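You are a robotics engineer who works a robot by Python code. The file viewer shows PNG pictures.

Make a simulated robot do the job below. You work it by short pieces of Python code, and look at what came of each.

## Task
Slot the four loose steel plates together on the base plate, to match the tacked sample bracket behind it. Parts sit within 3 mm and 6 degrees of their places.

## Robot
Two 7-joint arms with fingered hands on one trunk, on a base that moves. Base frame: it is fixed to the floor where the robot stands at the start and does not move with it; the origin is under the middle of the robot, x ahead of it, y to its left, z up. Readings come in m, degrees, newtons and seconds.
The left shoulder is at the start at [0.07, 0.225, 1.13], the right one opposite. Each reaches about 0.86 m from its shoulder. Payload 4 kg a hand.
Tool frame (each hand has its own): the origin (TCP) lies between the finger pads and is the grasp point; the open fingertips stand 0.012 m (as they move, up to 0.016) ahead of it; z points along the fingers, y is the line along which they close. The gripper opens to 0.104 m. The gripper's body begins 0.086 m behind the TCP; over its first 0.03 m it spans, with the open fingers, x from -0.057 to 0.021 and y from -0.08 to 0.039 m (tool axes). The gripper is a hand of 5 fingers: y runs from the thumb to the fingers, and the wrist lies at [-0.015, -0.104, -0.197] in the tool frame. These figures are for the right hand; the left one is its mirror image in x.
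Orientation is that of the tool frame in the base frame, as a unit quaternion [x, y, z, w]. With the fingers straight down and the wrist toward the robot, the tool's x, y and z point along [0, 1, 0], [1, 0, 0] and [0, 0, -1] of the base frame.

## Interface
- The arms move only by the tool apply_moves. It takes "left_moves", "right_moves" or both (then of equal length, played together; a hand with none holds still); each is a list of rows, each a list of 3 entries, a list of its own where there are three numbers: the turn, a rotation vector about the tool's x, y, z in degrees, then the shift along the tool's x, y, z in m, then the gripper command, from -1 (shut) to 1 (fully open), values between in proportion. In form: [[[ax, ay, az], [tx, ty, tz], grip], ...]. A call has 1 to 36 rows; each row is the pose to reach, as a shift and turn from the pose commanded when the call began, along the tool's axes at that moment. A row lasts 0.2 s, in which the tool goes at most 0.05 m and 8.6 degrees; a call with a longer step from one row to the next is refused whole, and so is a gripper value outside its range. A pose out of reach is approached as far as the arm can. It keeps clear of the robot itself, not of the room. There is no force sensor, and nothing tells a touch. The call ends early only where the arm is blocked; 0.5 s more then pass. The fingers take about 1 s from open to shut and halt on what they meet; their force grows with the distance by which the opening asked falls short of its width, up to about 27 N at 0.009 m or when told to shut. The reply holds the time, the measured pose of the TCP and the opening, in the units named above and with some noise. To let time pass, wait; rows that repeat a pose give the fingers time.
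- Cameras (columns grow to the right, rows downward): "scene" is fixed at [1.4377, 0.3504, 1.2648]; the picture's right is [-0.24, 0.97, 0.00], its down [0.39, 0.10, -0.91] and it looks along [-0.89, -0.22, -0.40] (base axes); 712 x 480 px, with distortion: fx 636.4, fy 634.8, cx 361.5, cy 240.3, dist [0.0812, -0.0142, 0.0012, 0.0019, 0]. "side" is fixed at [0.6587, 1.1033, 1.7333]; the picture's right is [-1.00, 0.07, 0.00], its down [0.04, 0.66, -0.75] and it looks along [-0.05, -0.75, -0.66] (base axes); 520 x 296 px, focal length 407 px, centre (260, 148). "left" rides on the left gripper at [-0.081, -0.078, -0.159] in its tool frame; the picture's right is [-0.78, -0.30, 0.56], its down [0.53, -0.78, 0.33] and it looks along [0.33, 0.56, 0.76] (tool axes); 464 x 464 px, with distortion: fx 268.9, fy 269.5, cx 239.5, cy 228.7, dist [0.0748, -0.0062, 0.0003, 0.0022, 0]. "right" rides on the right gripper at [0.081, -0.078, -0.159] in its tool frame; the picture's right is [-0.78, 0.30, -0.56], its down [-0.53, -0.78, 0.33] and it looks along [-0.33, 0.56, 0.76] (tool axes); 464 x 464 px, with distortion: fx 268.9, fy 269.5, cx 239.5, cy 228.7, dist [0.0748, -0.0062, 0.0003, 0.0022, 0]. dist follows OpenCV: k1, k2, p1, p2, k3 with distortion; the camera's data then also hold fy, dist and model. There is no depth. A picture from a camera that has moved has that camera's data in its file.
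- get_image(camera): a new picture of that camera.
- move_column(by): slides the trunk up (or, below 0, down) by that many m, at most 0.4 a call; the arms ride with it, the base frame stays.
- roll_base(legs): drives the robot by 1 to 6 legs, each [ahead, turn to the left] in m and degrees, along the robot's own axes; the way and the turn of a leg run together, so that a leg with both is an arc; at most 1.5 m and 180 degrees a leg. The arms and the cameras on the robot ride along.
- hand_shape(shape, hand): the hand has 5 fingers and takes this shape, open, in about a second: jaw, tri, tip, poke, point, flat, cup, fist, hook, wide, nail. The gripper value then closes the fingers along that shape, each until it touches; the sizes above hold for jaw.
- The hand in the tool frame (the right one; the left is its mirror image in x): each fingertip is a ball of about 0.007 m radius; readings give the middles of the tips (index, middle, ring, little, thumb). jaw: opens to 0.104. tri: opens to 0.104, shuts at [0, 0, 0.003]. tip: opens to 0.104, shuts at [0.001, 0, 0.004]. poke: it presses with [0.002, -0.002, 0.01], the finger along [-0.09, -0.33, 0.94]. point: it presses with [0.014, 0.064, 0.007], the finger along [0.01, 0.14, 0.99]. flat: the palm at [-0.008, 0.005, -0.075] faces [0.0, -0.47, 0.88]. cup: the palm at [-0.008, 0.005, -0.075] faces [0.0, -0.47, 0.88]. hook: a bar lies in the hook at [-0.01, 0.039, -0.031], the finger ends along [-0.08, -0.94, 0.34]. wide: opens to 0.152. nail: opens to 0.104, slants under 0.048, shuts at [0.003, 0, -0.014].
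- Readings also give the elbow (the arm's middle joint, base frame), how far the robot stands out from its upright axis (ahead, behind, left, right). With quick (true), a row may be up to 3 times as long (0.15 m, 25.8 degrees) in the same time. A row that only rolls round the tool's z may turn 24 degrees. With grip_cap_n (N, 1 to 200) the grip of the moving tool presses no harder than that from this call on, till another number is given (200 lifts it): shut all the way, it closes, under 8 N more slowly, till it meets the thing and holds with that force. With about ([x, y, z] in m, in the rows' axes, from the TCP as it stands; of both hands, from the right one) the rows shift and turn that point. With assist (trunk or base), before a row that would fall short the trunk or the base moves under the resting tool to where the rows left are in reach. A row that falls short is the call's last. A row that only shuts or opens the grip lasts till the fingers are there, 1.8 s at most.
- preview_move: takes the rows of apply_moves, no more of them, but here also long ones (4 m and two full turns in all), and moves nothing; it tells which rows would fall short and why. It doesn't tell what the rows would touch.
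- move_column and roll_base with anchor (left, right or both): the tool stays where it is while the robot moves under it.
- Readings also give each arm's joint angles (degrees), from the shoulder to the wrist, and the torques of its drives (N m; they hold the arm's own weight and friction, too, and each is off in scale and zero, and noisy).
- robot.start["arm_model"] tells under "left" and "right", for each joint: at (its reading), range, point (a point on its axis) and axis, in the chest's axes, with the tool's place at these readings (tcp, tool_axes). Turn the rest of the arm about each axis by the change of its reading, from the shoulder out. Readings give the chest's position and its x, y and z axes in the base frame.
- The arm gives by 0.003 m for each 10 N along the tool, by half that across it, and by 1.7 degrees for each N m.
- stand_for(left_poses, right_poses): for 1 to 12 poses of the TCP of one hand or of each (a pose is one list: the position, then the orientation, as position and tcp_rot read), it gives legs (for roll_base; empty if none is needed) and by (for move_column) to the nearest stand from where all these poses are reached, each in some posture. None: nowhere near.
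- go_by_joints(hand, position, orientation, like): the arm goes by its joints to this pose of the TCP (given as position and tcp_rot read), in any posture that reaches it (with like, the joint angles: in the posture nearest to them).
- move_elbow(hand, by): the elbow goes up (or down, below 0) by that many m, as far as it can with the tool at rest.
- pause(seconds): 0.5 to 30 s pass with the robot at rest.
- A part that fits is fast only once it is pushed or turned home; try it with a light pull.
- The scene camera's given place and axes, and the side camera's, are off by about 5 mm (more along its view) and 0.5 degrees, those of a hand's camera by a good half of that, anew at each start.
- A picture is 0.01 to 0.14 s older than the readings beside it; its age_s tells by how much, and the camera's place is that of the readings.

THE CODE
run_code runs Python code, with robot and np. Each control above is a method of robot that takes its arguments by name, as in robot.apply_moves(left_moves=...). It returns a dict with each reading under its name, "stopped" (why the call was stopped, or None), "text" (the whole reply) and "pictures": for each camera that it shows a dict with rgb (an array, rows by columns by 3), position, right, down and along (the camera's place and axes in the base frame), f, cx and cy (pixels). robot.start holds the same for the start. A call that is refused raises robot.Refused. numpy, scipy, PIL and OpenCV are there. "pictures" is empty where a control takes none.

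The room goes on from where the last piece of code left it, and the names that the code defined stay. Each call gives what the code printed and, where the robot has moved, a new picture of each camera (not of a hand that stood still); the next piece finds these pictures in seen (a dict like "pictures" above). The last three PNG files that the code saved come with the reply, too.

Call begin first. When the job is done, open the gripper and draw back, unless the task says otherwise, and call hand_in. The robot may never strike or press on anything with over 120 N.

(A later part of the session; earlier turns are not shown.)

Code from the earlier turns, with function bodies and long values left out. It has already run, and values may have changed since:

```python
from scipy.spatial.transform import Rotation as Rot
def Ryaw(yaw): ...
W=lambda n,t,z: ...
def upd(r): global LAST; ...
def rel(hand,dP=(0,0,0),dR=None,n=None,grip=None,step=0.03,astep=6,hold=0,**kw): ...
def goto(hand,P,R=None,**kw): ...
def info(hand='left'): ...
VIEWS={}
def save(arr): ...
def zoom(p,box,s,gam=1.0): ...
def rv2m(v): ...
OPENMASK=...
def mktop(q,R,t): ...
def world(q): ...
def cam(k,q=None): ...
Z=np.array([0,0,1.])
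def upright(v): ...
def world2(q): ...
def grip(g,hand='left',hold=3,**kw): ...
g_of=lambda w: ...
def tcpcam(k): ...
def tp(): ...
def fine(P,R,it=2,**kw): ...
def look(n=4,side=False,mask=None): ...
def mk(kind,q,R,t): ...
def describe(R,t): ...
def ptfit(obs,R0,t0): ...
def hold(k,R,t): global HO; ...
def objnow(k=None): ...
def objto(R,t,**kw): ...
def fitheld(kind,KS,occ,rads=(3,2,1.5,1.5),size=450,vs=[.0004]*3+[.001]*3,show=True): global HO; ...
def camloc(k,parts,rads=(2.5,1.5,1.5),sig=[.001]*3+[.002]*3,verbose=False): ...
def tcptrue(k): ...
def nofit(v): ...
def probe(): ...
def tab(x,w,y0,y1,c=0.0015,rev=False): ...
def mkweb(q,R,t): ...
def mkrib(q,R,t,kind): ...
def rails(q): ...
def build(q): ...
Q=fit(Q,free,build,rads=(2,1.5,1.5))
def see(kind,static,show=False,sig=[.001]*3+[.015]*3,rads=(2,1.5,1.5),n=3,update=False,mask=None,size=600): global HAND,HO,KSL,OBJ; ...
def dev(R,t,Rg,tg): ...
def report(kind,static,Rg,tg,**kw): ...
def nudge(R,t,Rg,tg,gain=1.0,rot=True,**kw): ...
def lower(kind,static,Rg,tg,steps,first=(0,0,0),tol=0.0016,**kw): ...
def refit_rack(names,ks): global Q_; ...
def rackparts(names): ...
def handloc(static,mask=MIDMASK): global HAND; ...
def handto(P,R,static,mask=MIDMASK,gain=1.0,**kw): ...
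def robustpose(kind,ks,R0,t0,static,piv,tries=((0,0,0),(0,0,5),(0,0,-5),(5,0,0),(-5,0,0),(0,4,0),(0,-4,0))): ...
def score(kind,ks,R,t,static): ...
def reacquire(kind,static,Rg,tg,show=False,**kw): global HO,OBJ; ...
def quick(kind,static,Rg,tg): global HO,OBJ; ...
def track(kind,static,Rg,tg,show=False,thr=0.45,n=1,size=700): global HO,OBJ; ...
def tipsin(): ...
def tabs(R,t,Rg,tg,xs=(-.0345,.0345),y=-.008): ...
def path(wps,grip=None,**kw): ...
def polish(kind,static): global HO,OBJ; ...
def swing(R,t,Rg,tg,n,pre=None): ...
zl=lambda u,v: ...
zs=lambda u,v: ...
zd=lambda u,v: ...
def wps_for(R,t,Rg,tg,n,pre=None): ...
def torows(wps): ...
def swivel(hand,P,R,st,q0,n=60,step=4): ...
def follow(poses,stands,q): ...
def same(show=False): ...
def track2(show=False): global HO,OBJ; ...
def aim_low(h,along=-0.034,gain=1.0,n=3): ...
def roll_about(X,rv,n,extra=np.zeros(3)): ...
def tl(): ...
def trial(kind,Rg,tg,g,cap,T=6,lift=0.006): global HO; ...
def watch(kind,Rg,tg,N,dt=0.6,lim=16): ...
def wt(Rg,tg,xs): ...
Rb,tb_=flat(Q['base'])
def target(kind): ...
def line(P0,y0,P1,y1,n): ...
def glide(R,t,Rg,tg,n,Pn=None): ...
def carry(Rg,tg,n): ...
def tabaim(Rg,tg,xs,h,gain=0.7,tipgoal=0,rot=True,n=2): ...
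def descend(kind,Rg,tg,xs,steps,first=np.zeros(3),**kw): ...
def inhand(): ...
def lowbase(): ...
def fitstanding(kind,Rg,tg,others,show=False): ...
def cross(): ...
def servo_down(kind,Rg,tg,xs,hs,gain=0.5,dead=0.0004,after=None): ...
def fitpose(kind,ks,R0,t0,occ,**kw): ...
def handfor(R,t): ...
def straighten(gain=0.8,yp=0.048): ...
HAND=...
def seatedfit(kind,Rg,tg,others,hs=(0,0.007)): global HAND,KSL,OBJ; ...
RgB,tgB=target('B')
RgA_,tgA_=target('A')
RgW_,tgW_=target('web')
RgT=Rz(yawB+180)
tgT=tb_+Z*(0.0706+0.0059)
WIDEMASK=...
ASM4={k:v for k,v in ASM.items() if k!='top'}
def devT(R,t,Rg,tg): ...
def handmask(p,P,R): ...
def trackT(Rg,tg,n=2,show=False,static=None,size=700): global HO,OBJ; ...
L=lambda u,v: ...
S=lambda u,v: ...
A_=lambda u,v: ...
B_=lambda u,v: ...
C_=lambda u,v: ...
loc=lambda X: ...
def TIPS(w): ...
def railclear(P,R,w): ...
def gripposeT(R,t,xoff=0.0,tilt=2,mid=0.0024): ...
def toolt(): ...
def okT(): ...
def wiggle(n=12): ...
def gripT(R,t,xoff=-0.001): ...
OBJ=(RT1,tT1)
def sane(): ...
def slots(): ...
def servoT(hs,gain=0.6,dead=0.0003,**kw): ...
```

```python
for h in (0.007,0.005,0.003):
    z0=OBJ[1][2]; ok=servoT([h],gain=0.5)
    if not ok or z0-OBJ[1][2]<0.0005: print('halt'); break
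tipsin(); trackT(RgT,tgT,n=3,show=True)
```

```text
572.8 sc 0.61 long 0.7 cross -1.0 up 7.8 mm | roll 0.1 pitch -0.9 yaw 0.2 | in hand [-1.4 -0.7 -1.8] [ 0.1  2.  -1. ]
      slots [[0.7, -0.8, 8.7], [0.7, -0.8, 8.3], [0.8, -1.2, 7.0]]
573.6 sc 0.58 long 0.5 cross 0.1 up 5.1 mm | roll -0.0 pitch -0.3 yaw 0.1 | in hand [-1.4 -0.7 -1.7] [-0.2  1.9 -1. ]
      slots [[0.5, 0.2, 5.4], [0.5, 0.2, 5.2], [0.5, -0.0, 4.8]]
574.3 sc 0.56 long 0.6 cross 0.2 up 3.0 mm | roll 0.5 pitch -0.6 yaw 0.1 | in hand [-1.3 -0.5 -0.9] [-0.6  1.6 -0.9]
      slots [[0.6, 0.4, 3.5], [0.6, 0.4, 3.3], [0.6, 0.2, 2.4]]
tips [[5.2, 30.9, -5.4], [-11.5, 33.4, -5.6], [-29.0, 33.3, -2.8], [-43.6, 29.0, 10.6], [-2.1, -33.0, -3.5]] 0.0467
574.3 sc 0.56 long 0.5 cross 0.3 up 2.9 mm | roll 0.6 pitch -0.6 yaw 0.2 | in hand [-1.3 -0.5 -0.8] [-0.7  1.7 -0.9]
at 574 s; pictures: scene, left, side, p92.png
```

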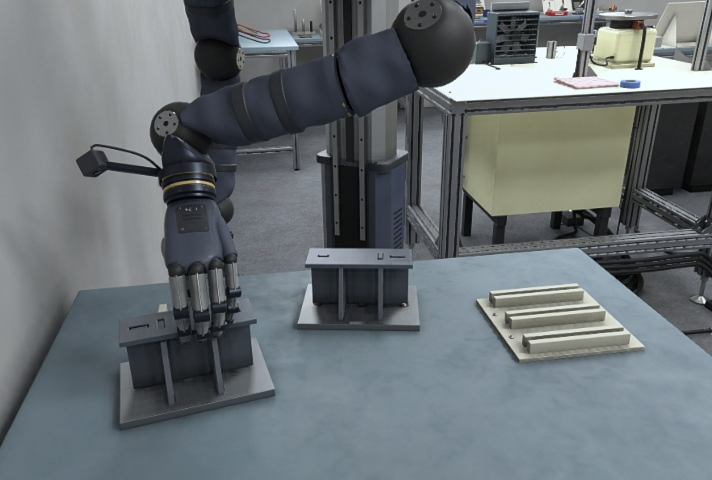

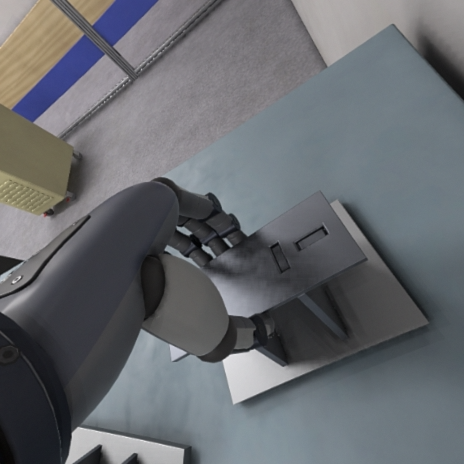

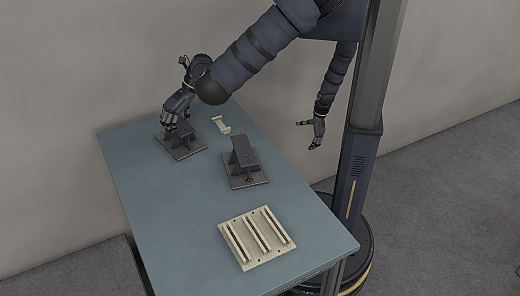

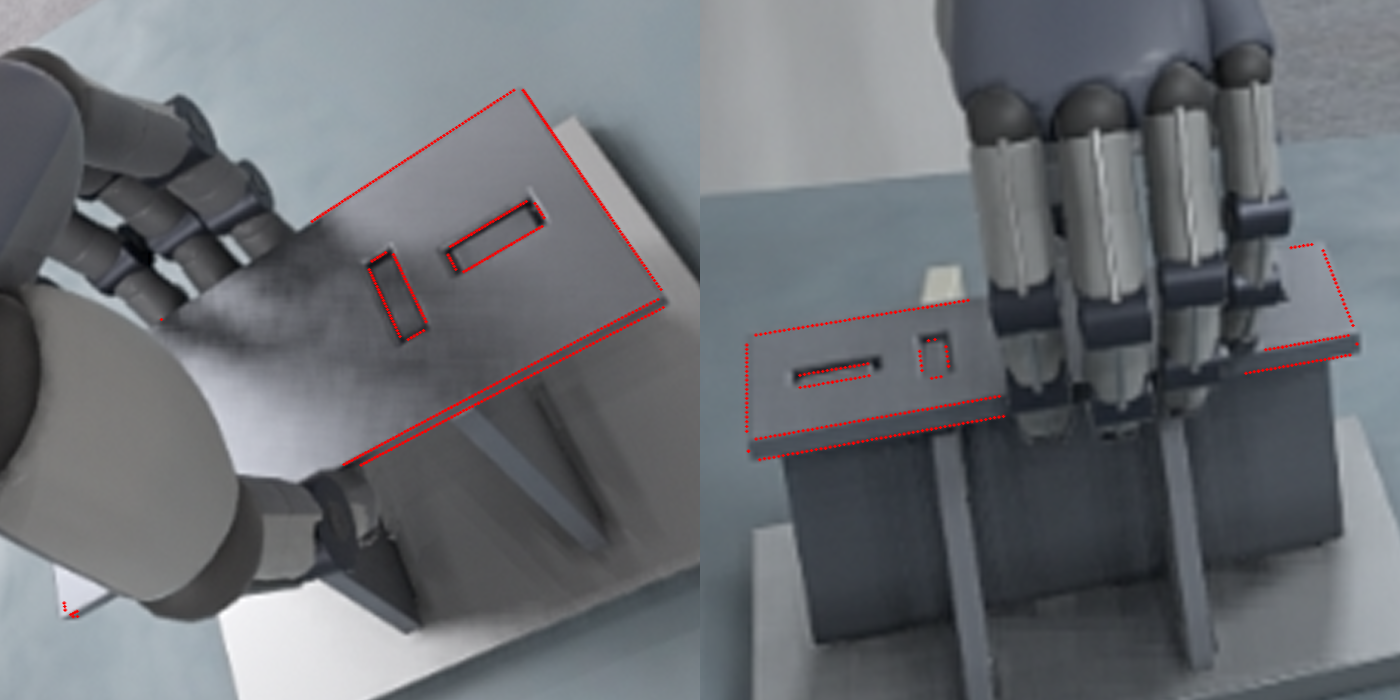

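```python
servoT([0.0012,0.0],gain=0.4); tipsin()
if abs(OBJ[1][2]-tgT[2])<0.0015:
    rel('left',grip=g_of(0.076),n=2,hold=2)
    rel('left',Z*0.025,n=4); rel('left',Z*0.04,n=4); info()
    KSL=look(n=6,mask=WIDEMASK); FIN=dict(ASM4,top=mk('top',Q,RgT,tgT)); camloc(KSL[0],dict(ASM4,top=nofit(FIN['top'])))
    R,t=fitpose('top',KSL,RgT,tgT,ASM4,rads=(3,2,1.5),show=True,size=750,verbose=False,sig=[.003]*3+[.05]*3); print(devT(R,t,RgT,tgT))
```

```text
575.0 sc 0.57 long 0.8 cross 0.1 up 1.4 mm | roll 0.3 pitch -0.5 yaw -0.1 | in hand [-1.3 -0.8 -1.4] [-0.4  1.8 -0.8]
      slots [[0.9, 0.0, 1.9], [0.9, 0.1, 1.7], [0.9, 0.2, 1.0]]
575.5 sc 0.57 long 0.8 cross 0.4 up 0.4 mm | roll 0.3 pitch -0.3 yaw 0.0 | in hand [-1.2 -0.7 -0.9] [-0.4  2.  -0.8]
      slots [[0.8, 0.4, 0.7], [0.8, 0.4, 0.6], [0.8, 0.4, 0.1]]
tips [[5.3, 31.1, -5.2], [-11.0, 31.8, -5.6], [-29.0, 33.5, -2.8], [-43.6, 29.1, 10.5], [-2.0, -32.8, -3.6]] 0.0467
left p [ 0.8613 -0.0076  0.9483] nt [ 0.7812 -0.3627] yaw 32.9 z [ 0.017 -0.032 -0.999] q [49.5, 21.6, -85.6, 92.3, 19.0, -98.1, 120.0] elb [ 0.77 -0.06  1.21] w 0.078
long 0.8 cross 0.4 up 0.0 mm | roll 0.0 pitch -0.3 yaw 0.5
at 580 s; pictures: scene, left, side, p93.png
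```

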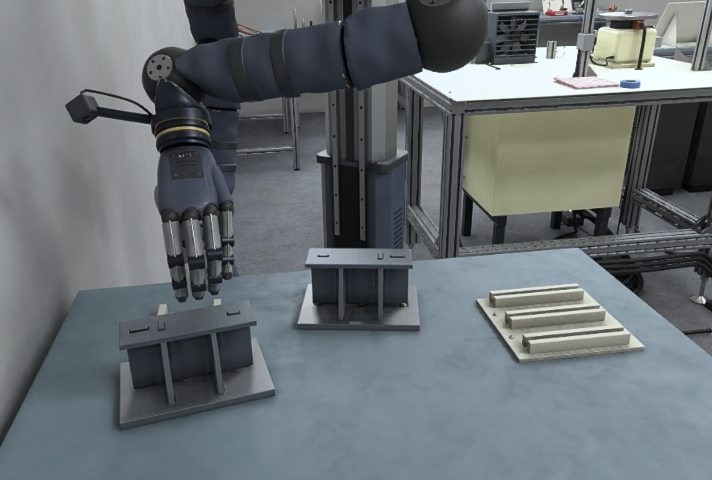

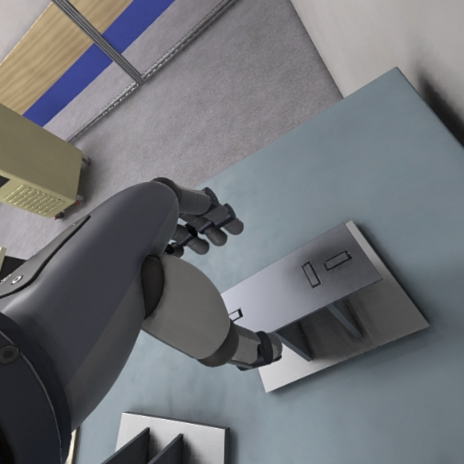

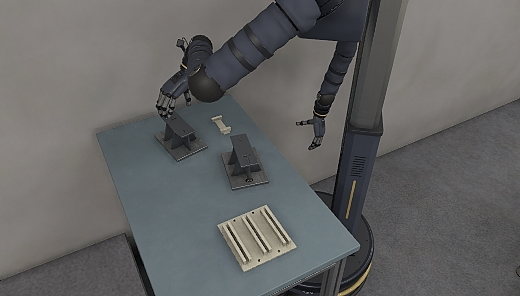

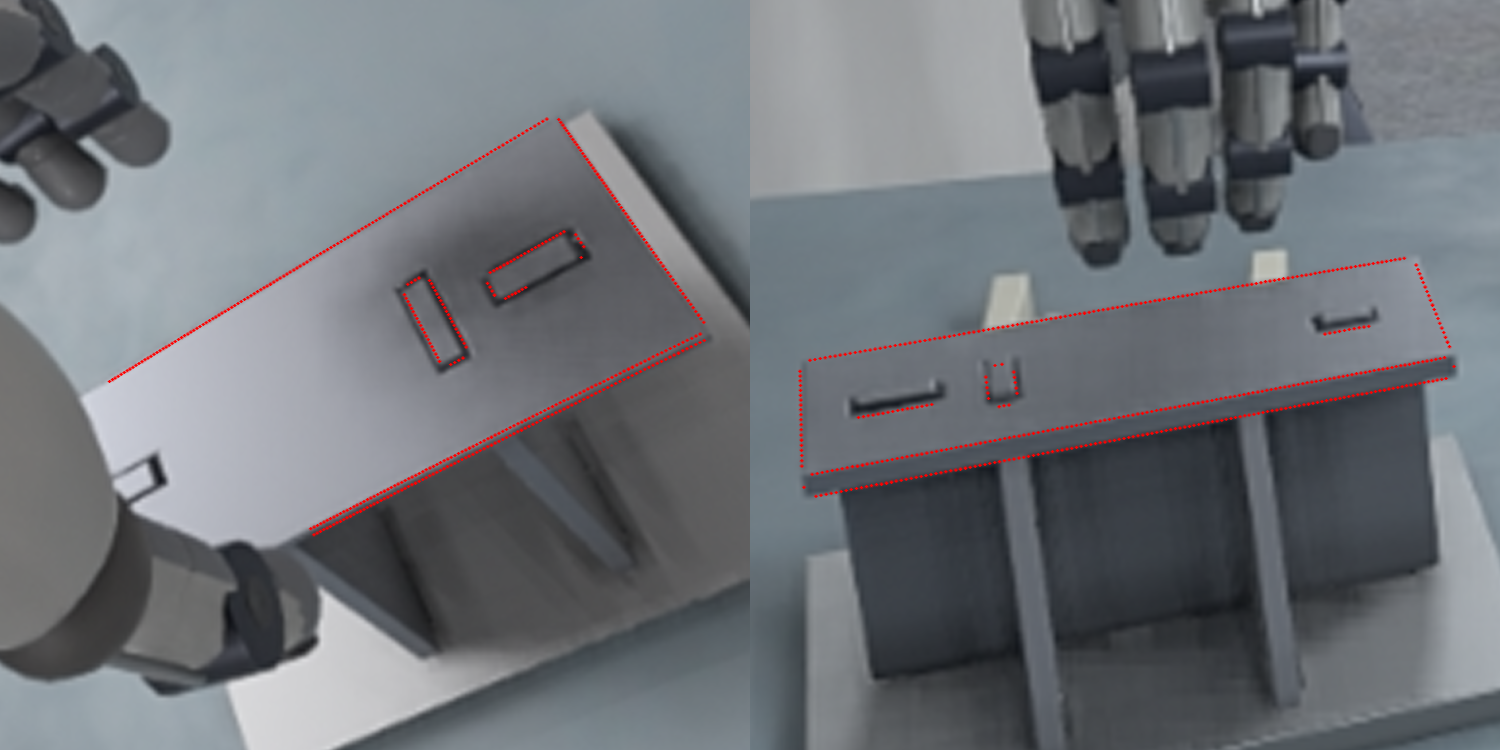

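```python
goto('left',W(0.80,-0.28,1.0),Ryaw(15),step=0.02,grip=1.0,grip_cap_n=200); info()
k1=look(n=6,mask=OPENMASK)
goto('left',W(0.74,0.02,1.08),Ryaw(-15),step=0.03); info()
upd(robot.pause(seconds=2))
k2=look(n=8,mask=OPENMASK)
FIN=dict(ASM4,top=mk('top',Q,RgT,tgT)); camloc(k1[0],FIN)
ksF=[k1[0],k2[1]]
for kind,(R_,t_) in dict(B=(RgB,tgB),A=(RgA_,tgA_),web=(RgW_,tgW_),top=(RgT,tgT)).items():
    oth={k:v for k,v in FIN.items() if k!=kind}
    R,t=fitpose(kind,ksF,R_,t_,oth,rads=(3,2,1.5),show=False,verbose=False,sig=[.003]*3+[.06]*3); print(kind,round(score(kind,ksF,R,t,oth),2),(devT if kind=='top' else dev)(R,t,R_,t_))
print('sample top z',Q['stop'][2]-Q['sbase'][2],'built',t[2]-tb_[2])
a=zoom(VIEWS[k2[1]],(105,280,290,440),5,0.75); b=zoom(VIEWS[k2[1]],(285,220,433,348),6.25,0.75)
save(np.hstack([a,b[:a.shape[0]]]))
save(zoom(VIEWS[k1[0]],(0,0,464,464),2,0.8))
```

```text
left p [0.845  0.0751 0.9996] nt [ 0.8006 -0.2807] yaw 15.1 z [ 0.004  0.002 -1.   ] q [53.2, 42.4, -88.3, 115.3, 19.5, -91.4, 106.7] elb [0.81 0.04 1.25] w 0.0984
left p [0.7411 0.2233 1.0473] nt [ 0.7672 -0.1028] yaw -3.2 z [-0.001  0.001 -1.   ] q [47.4, 84.0, -94.1, 143.7, 7.4, -66.4, 95.4] elb [0.75 0.24 1.37] w 0.0984
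B 0.69 along -0.1 up -2.2 across 0.4 mm | lean -0.4 yaw -0.0 tip -0.6
A 0.63 along -0.1 up 0.6 across 0.0 mm | lean 0.0 yaw -0.5 tip -0.2
web 0.61 along -0.2 up -0.2 across -0.5 mm | lean 0.1 yaw 0.1 tip 0.2
top 0.59 long 0.5 cross 0.2 up -0.1 mm | roll 0.1 pitch 0.1 yaw 0.1
sample top z 0.0769201987742203 built 0.0763596364373732
at 585 s; pictures: scene, left, side, p94.png, p95.png
```

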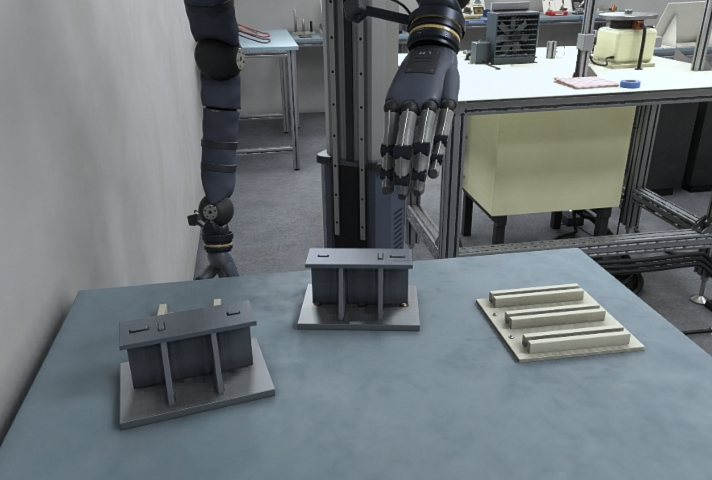

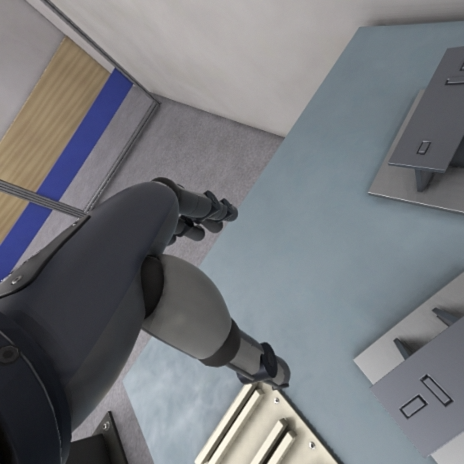

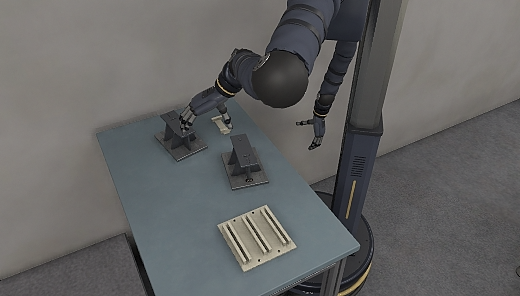

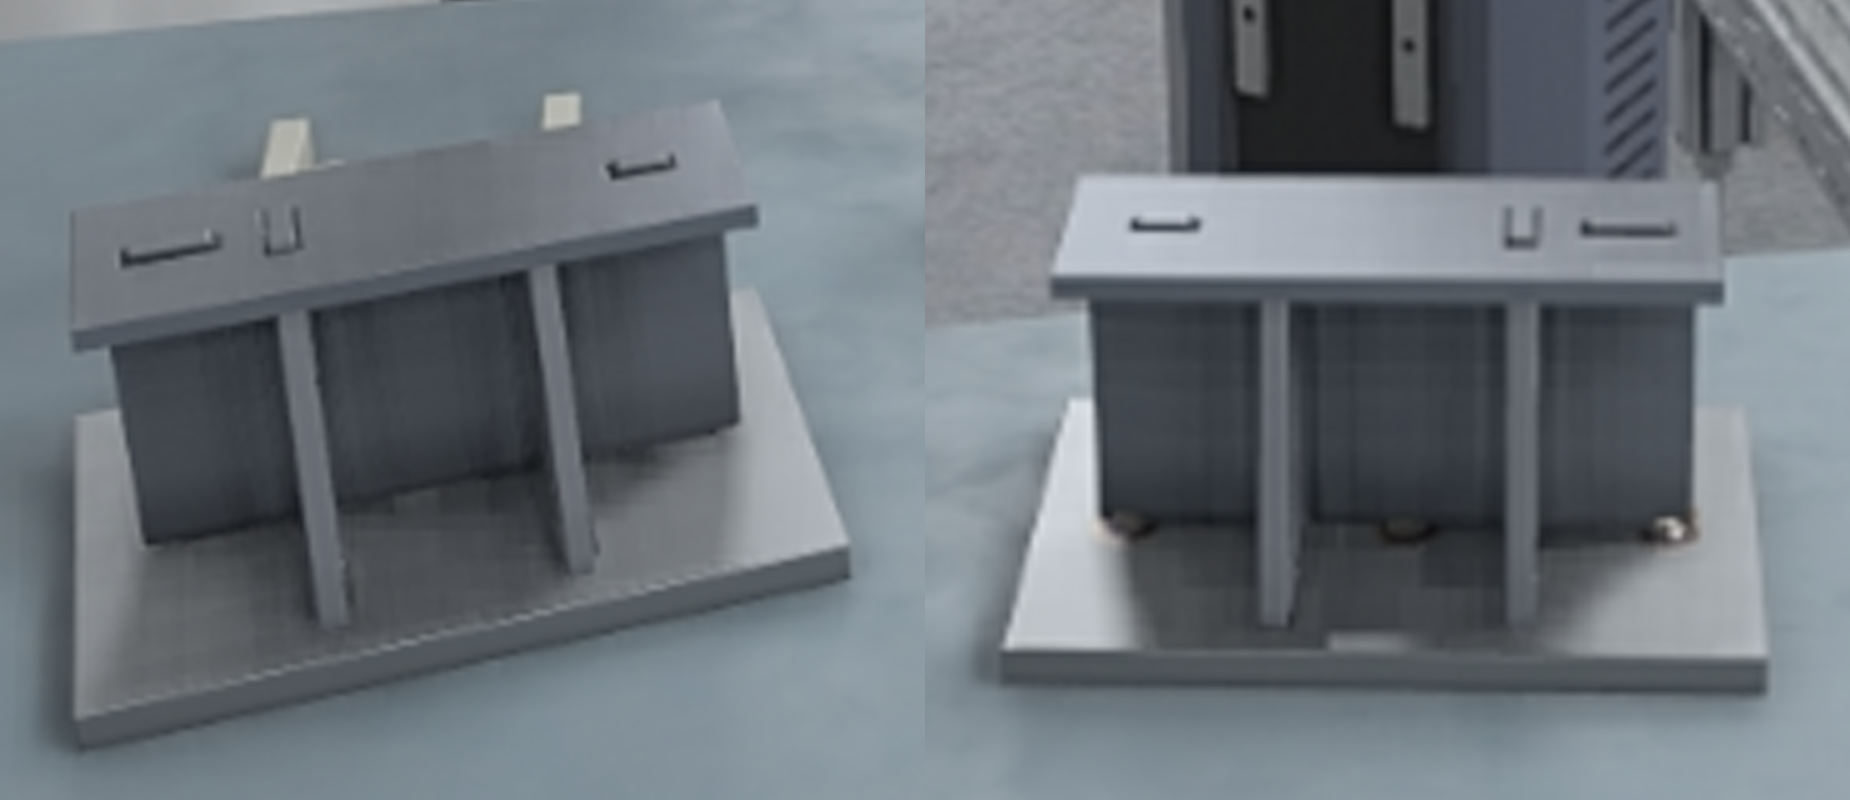

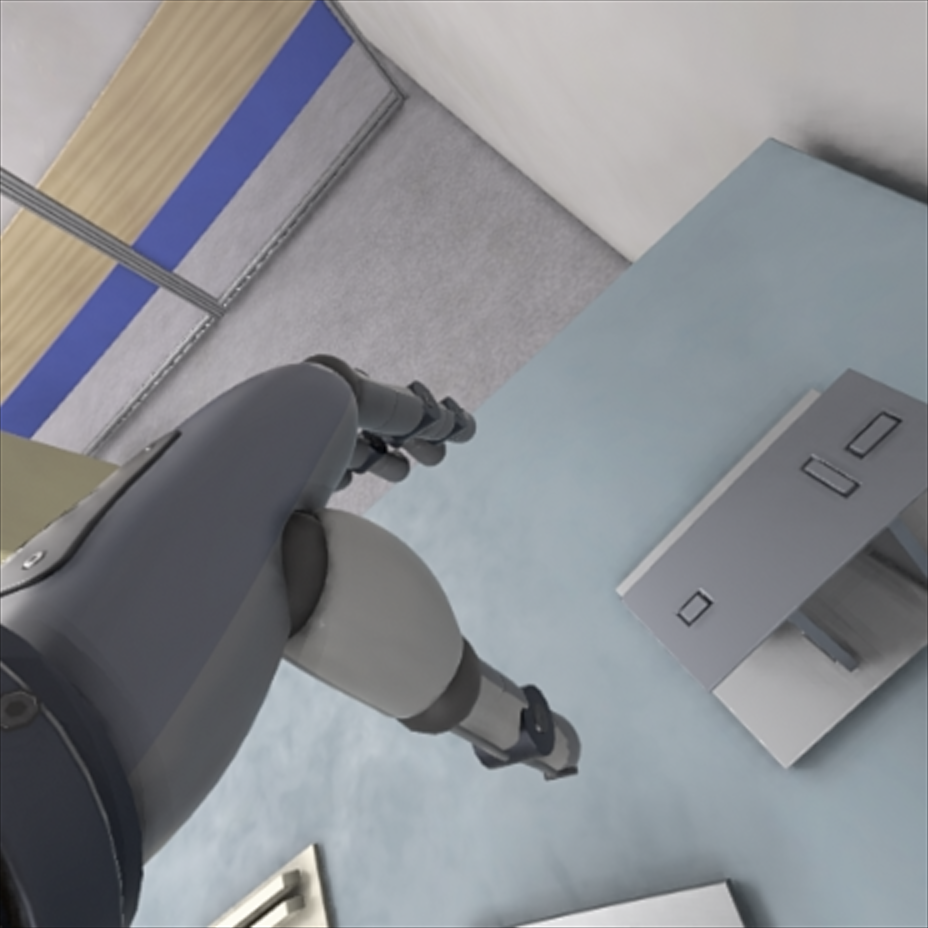

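Request:
hand_in()

```text
Handed in.
```

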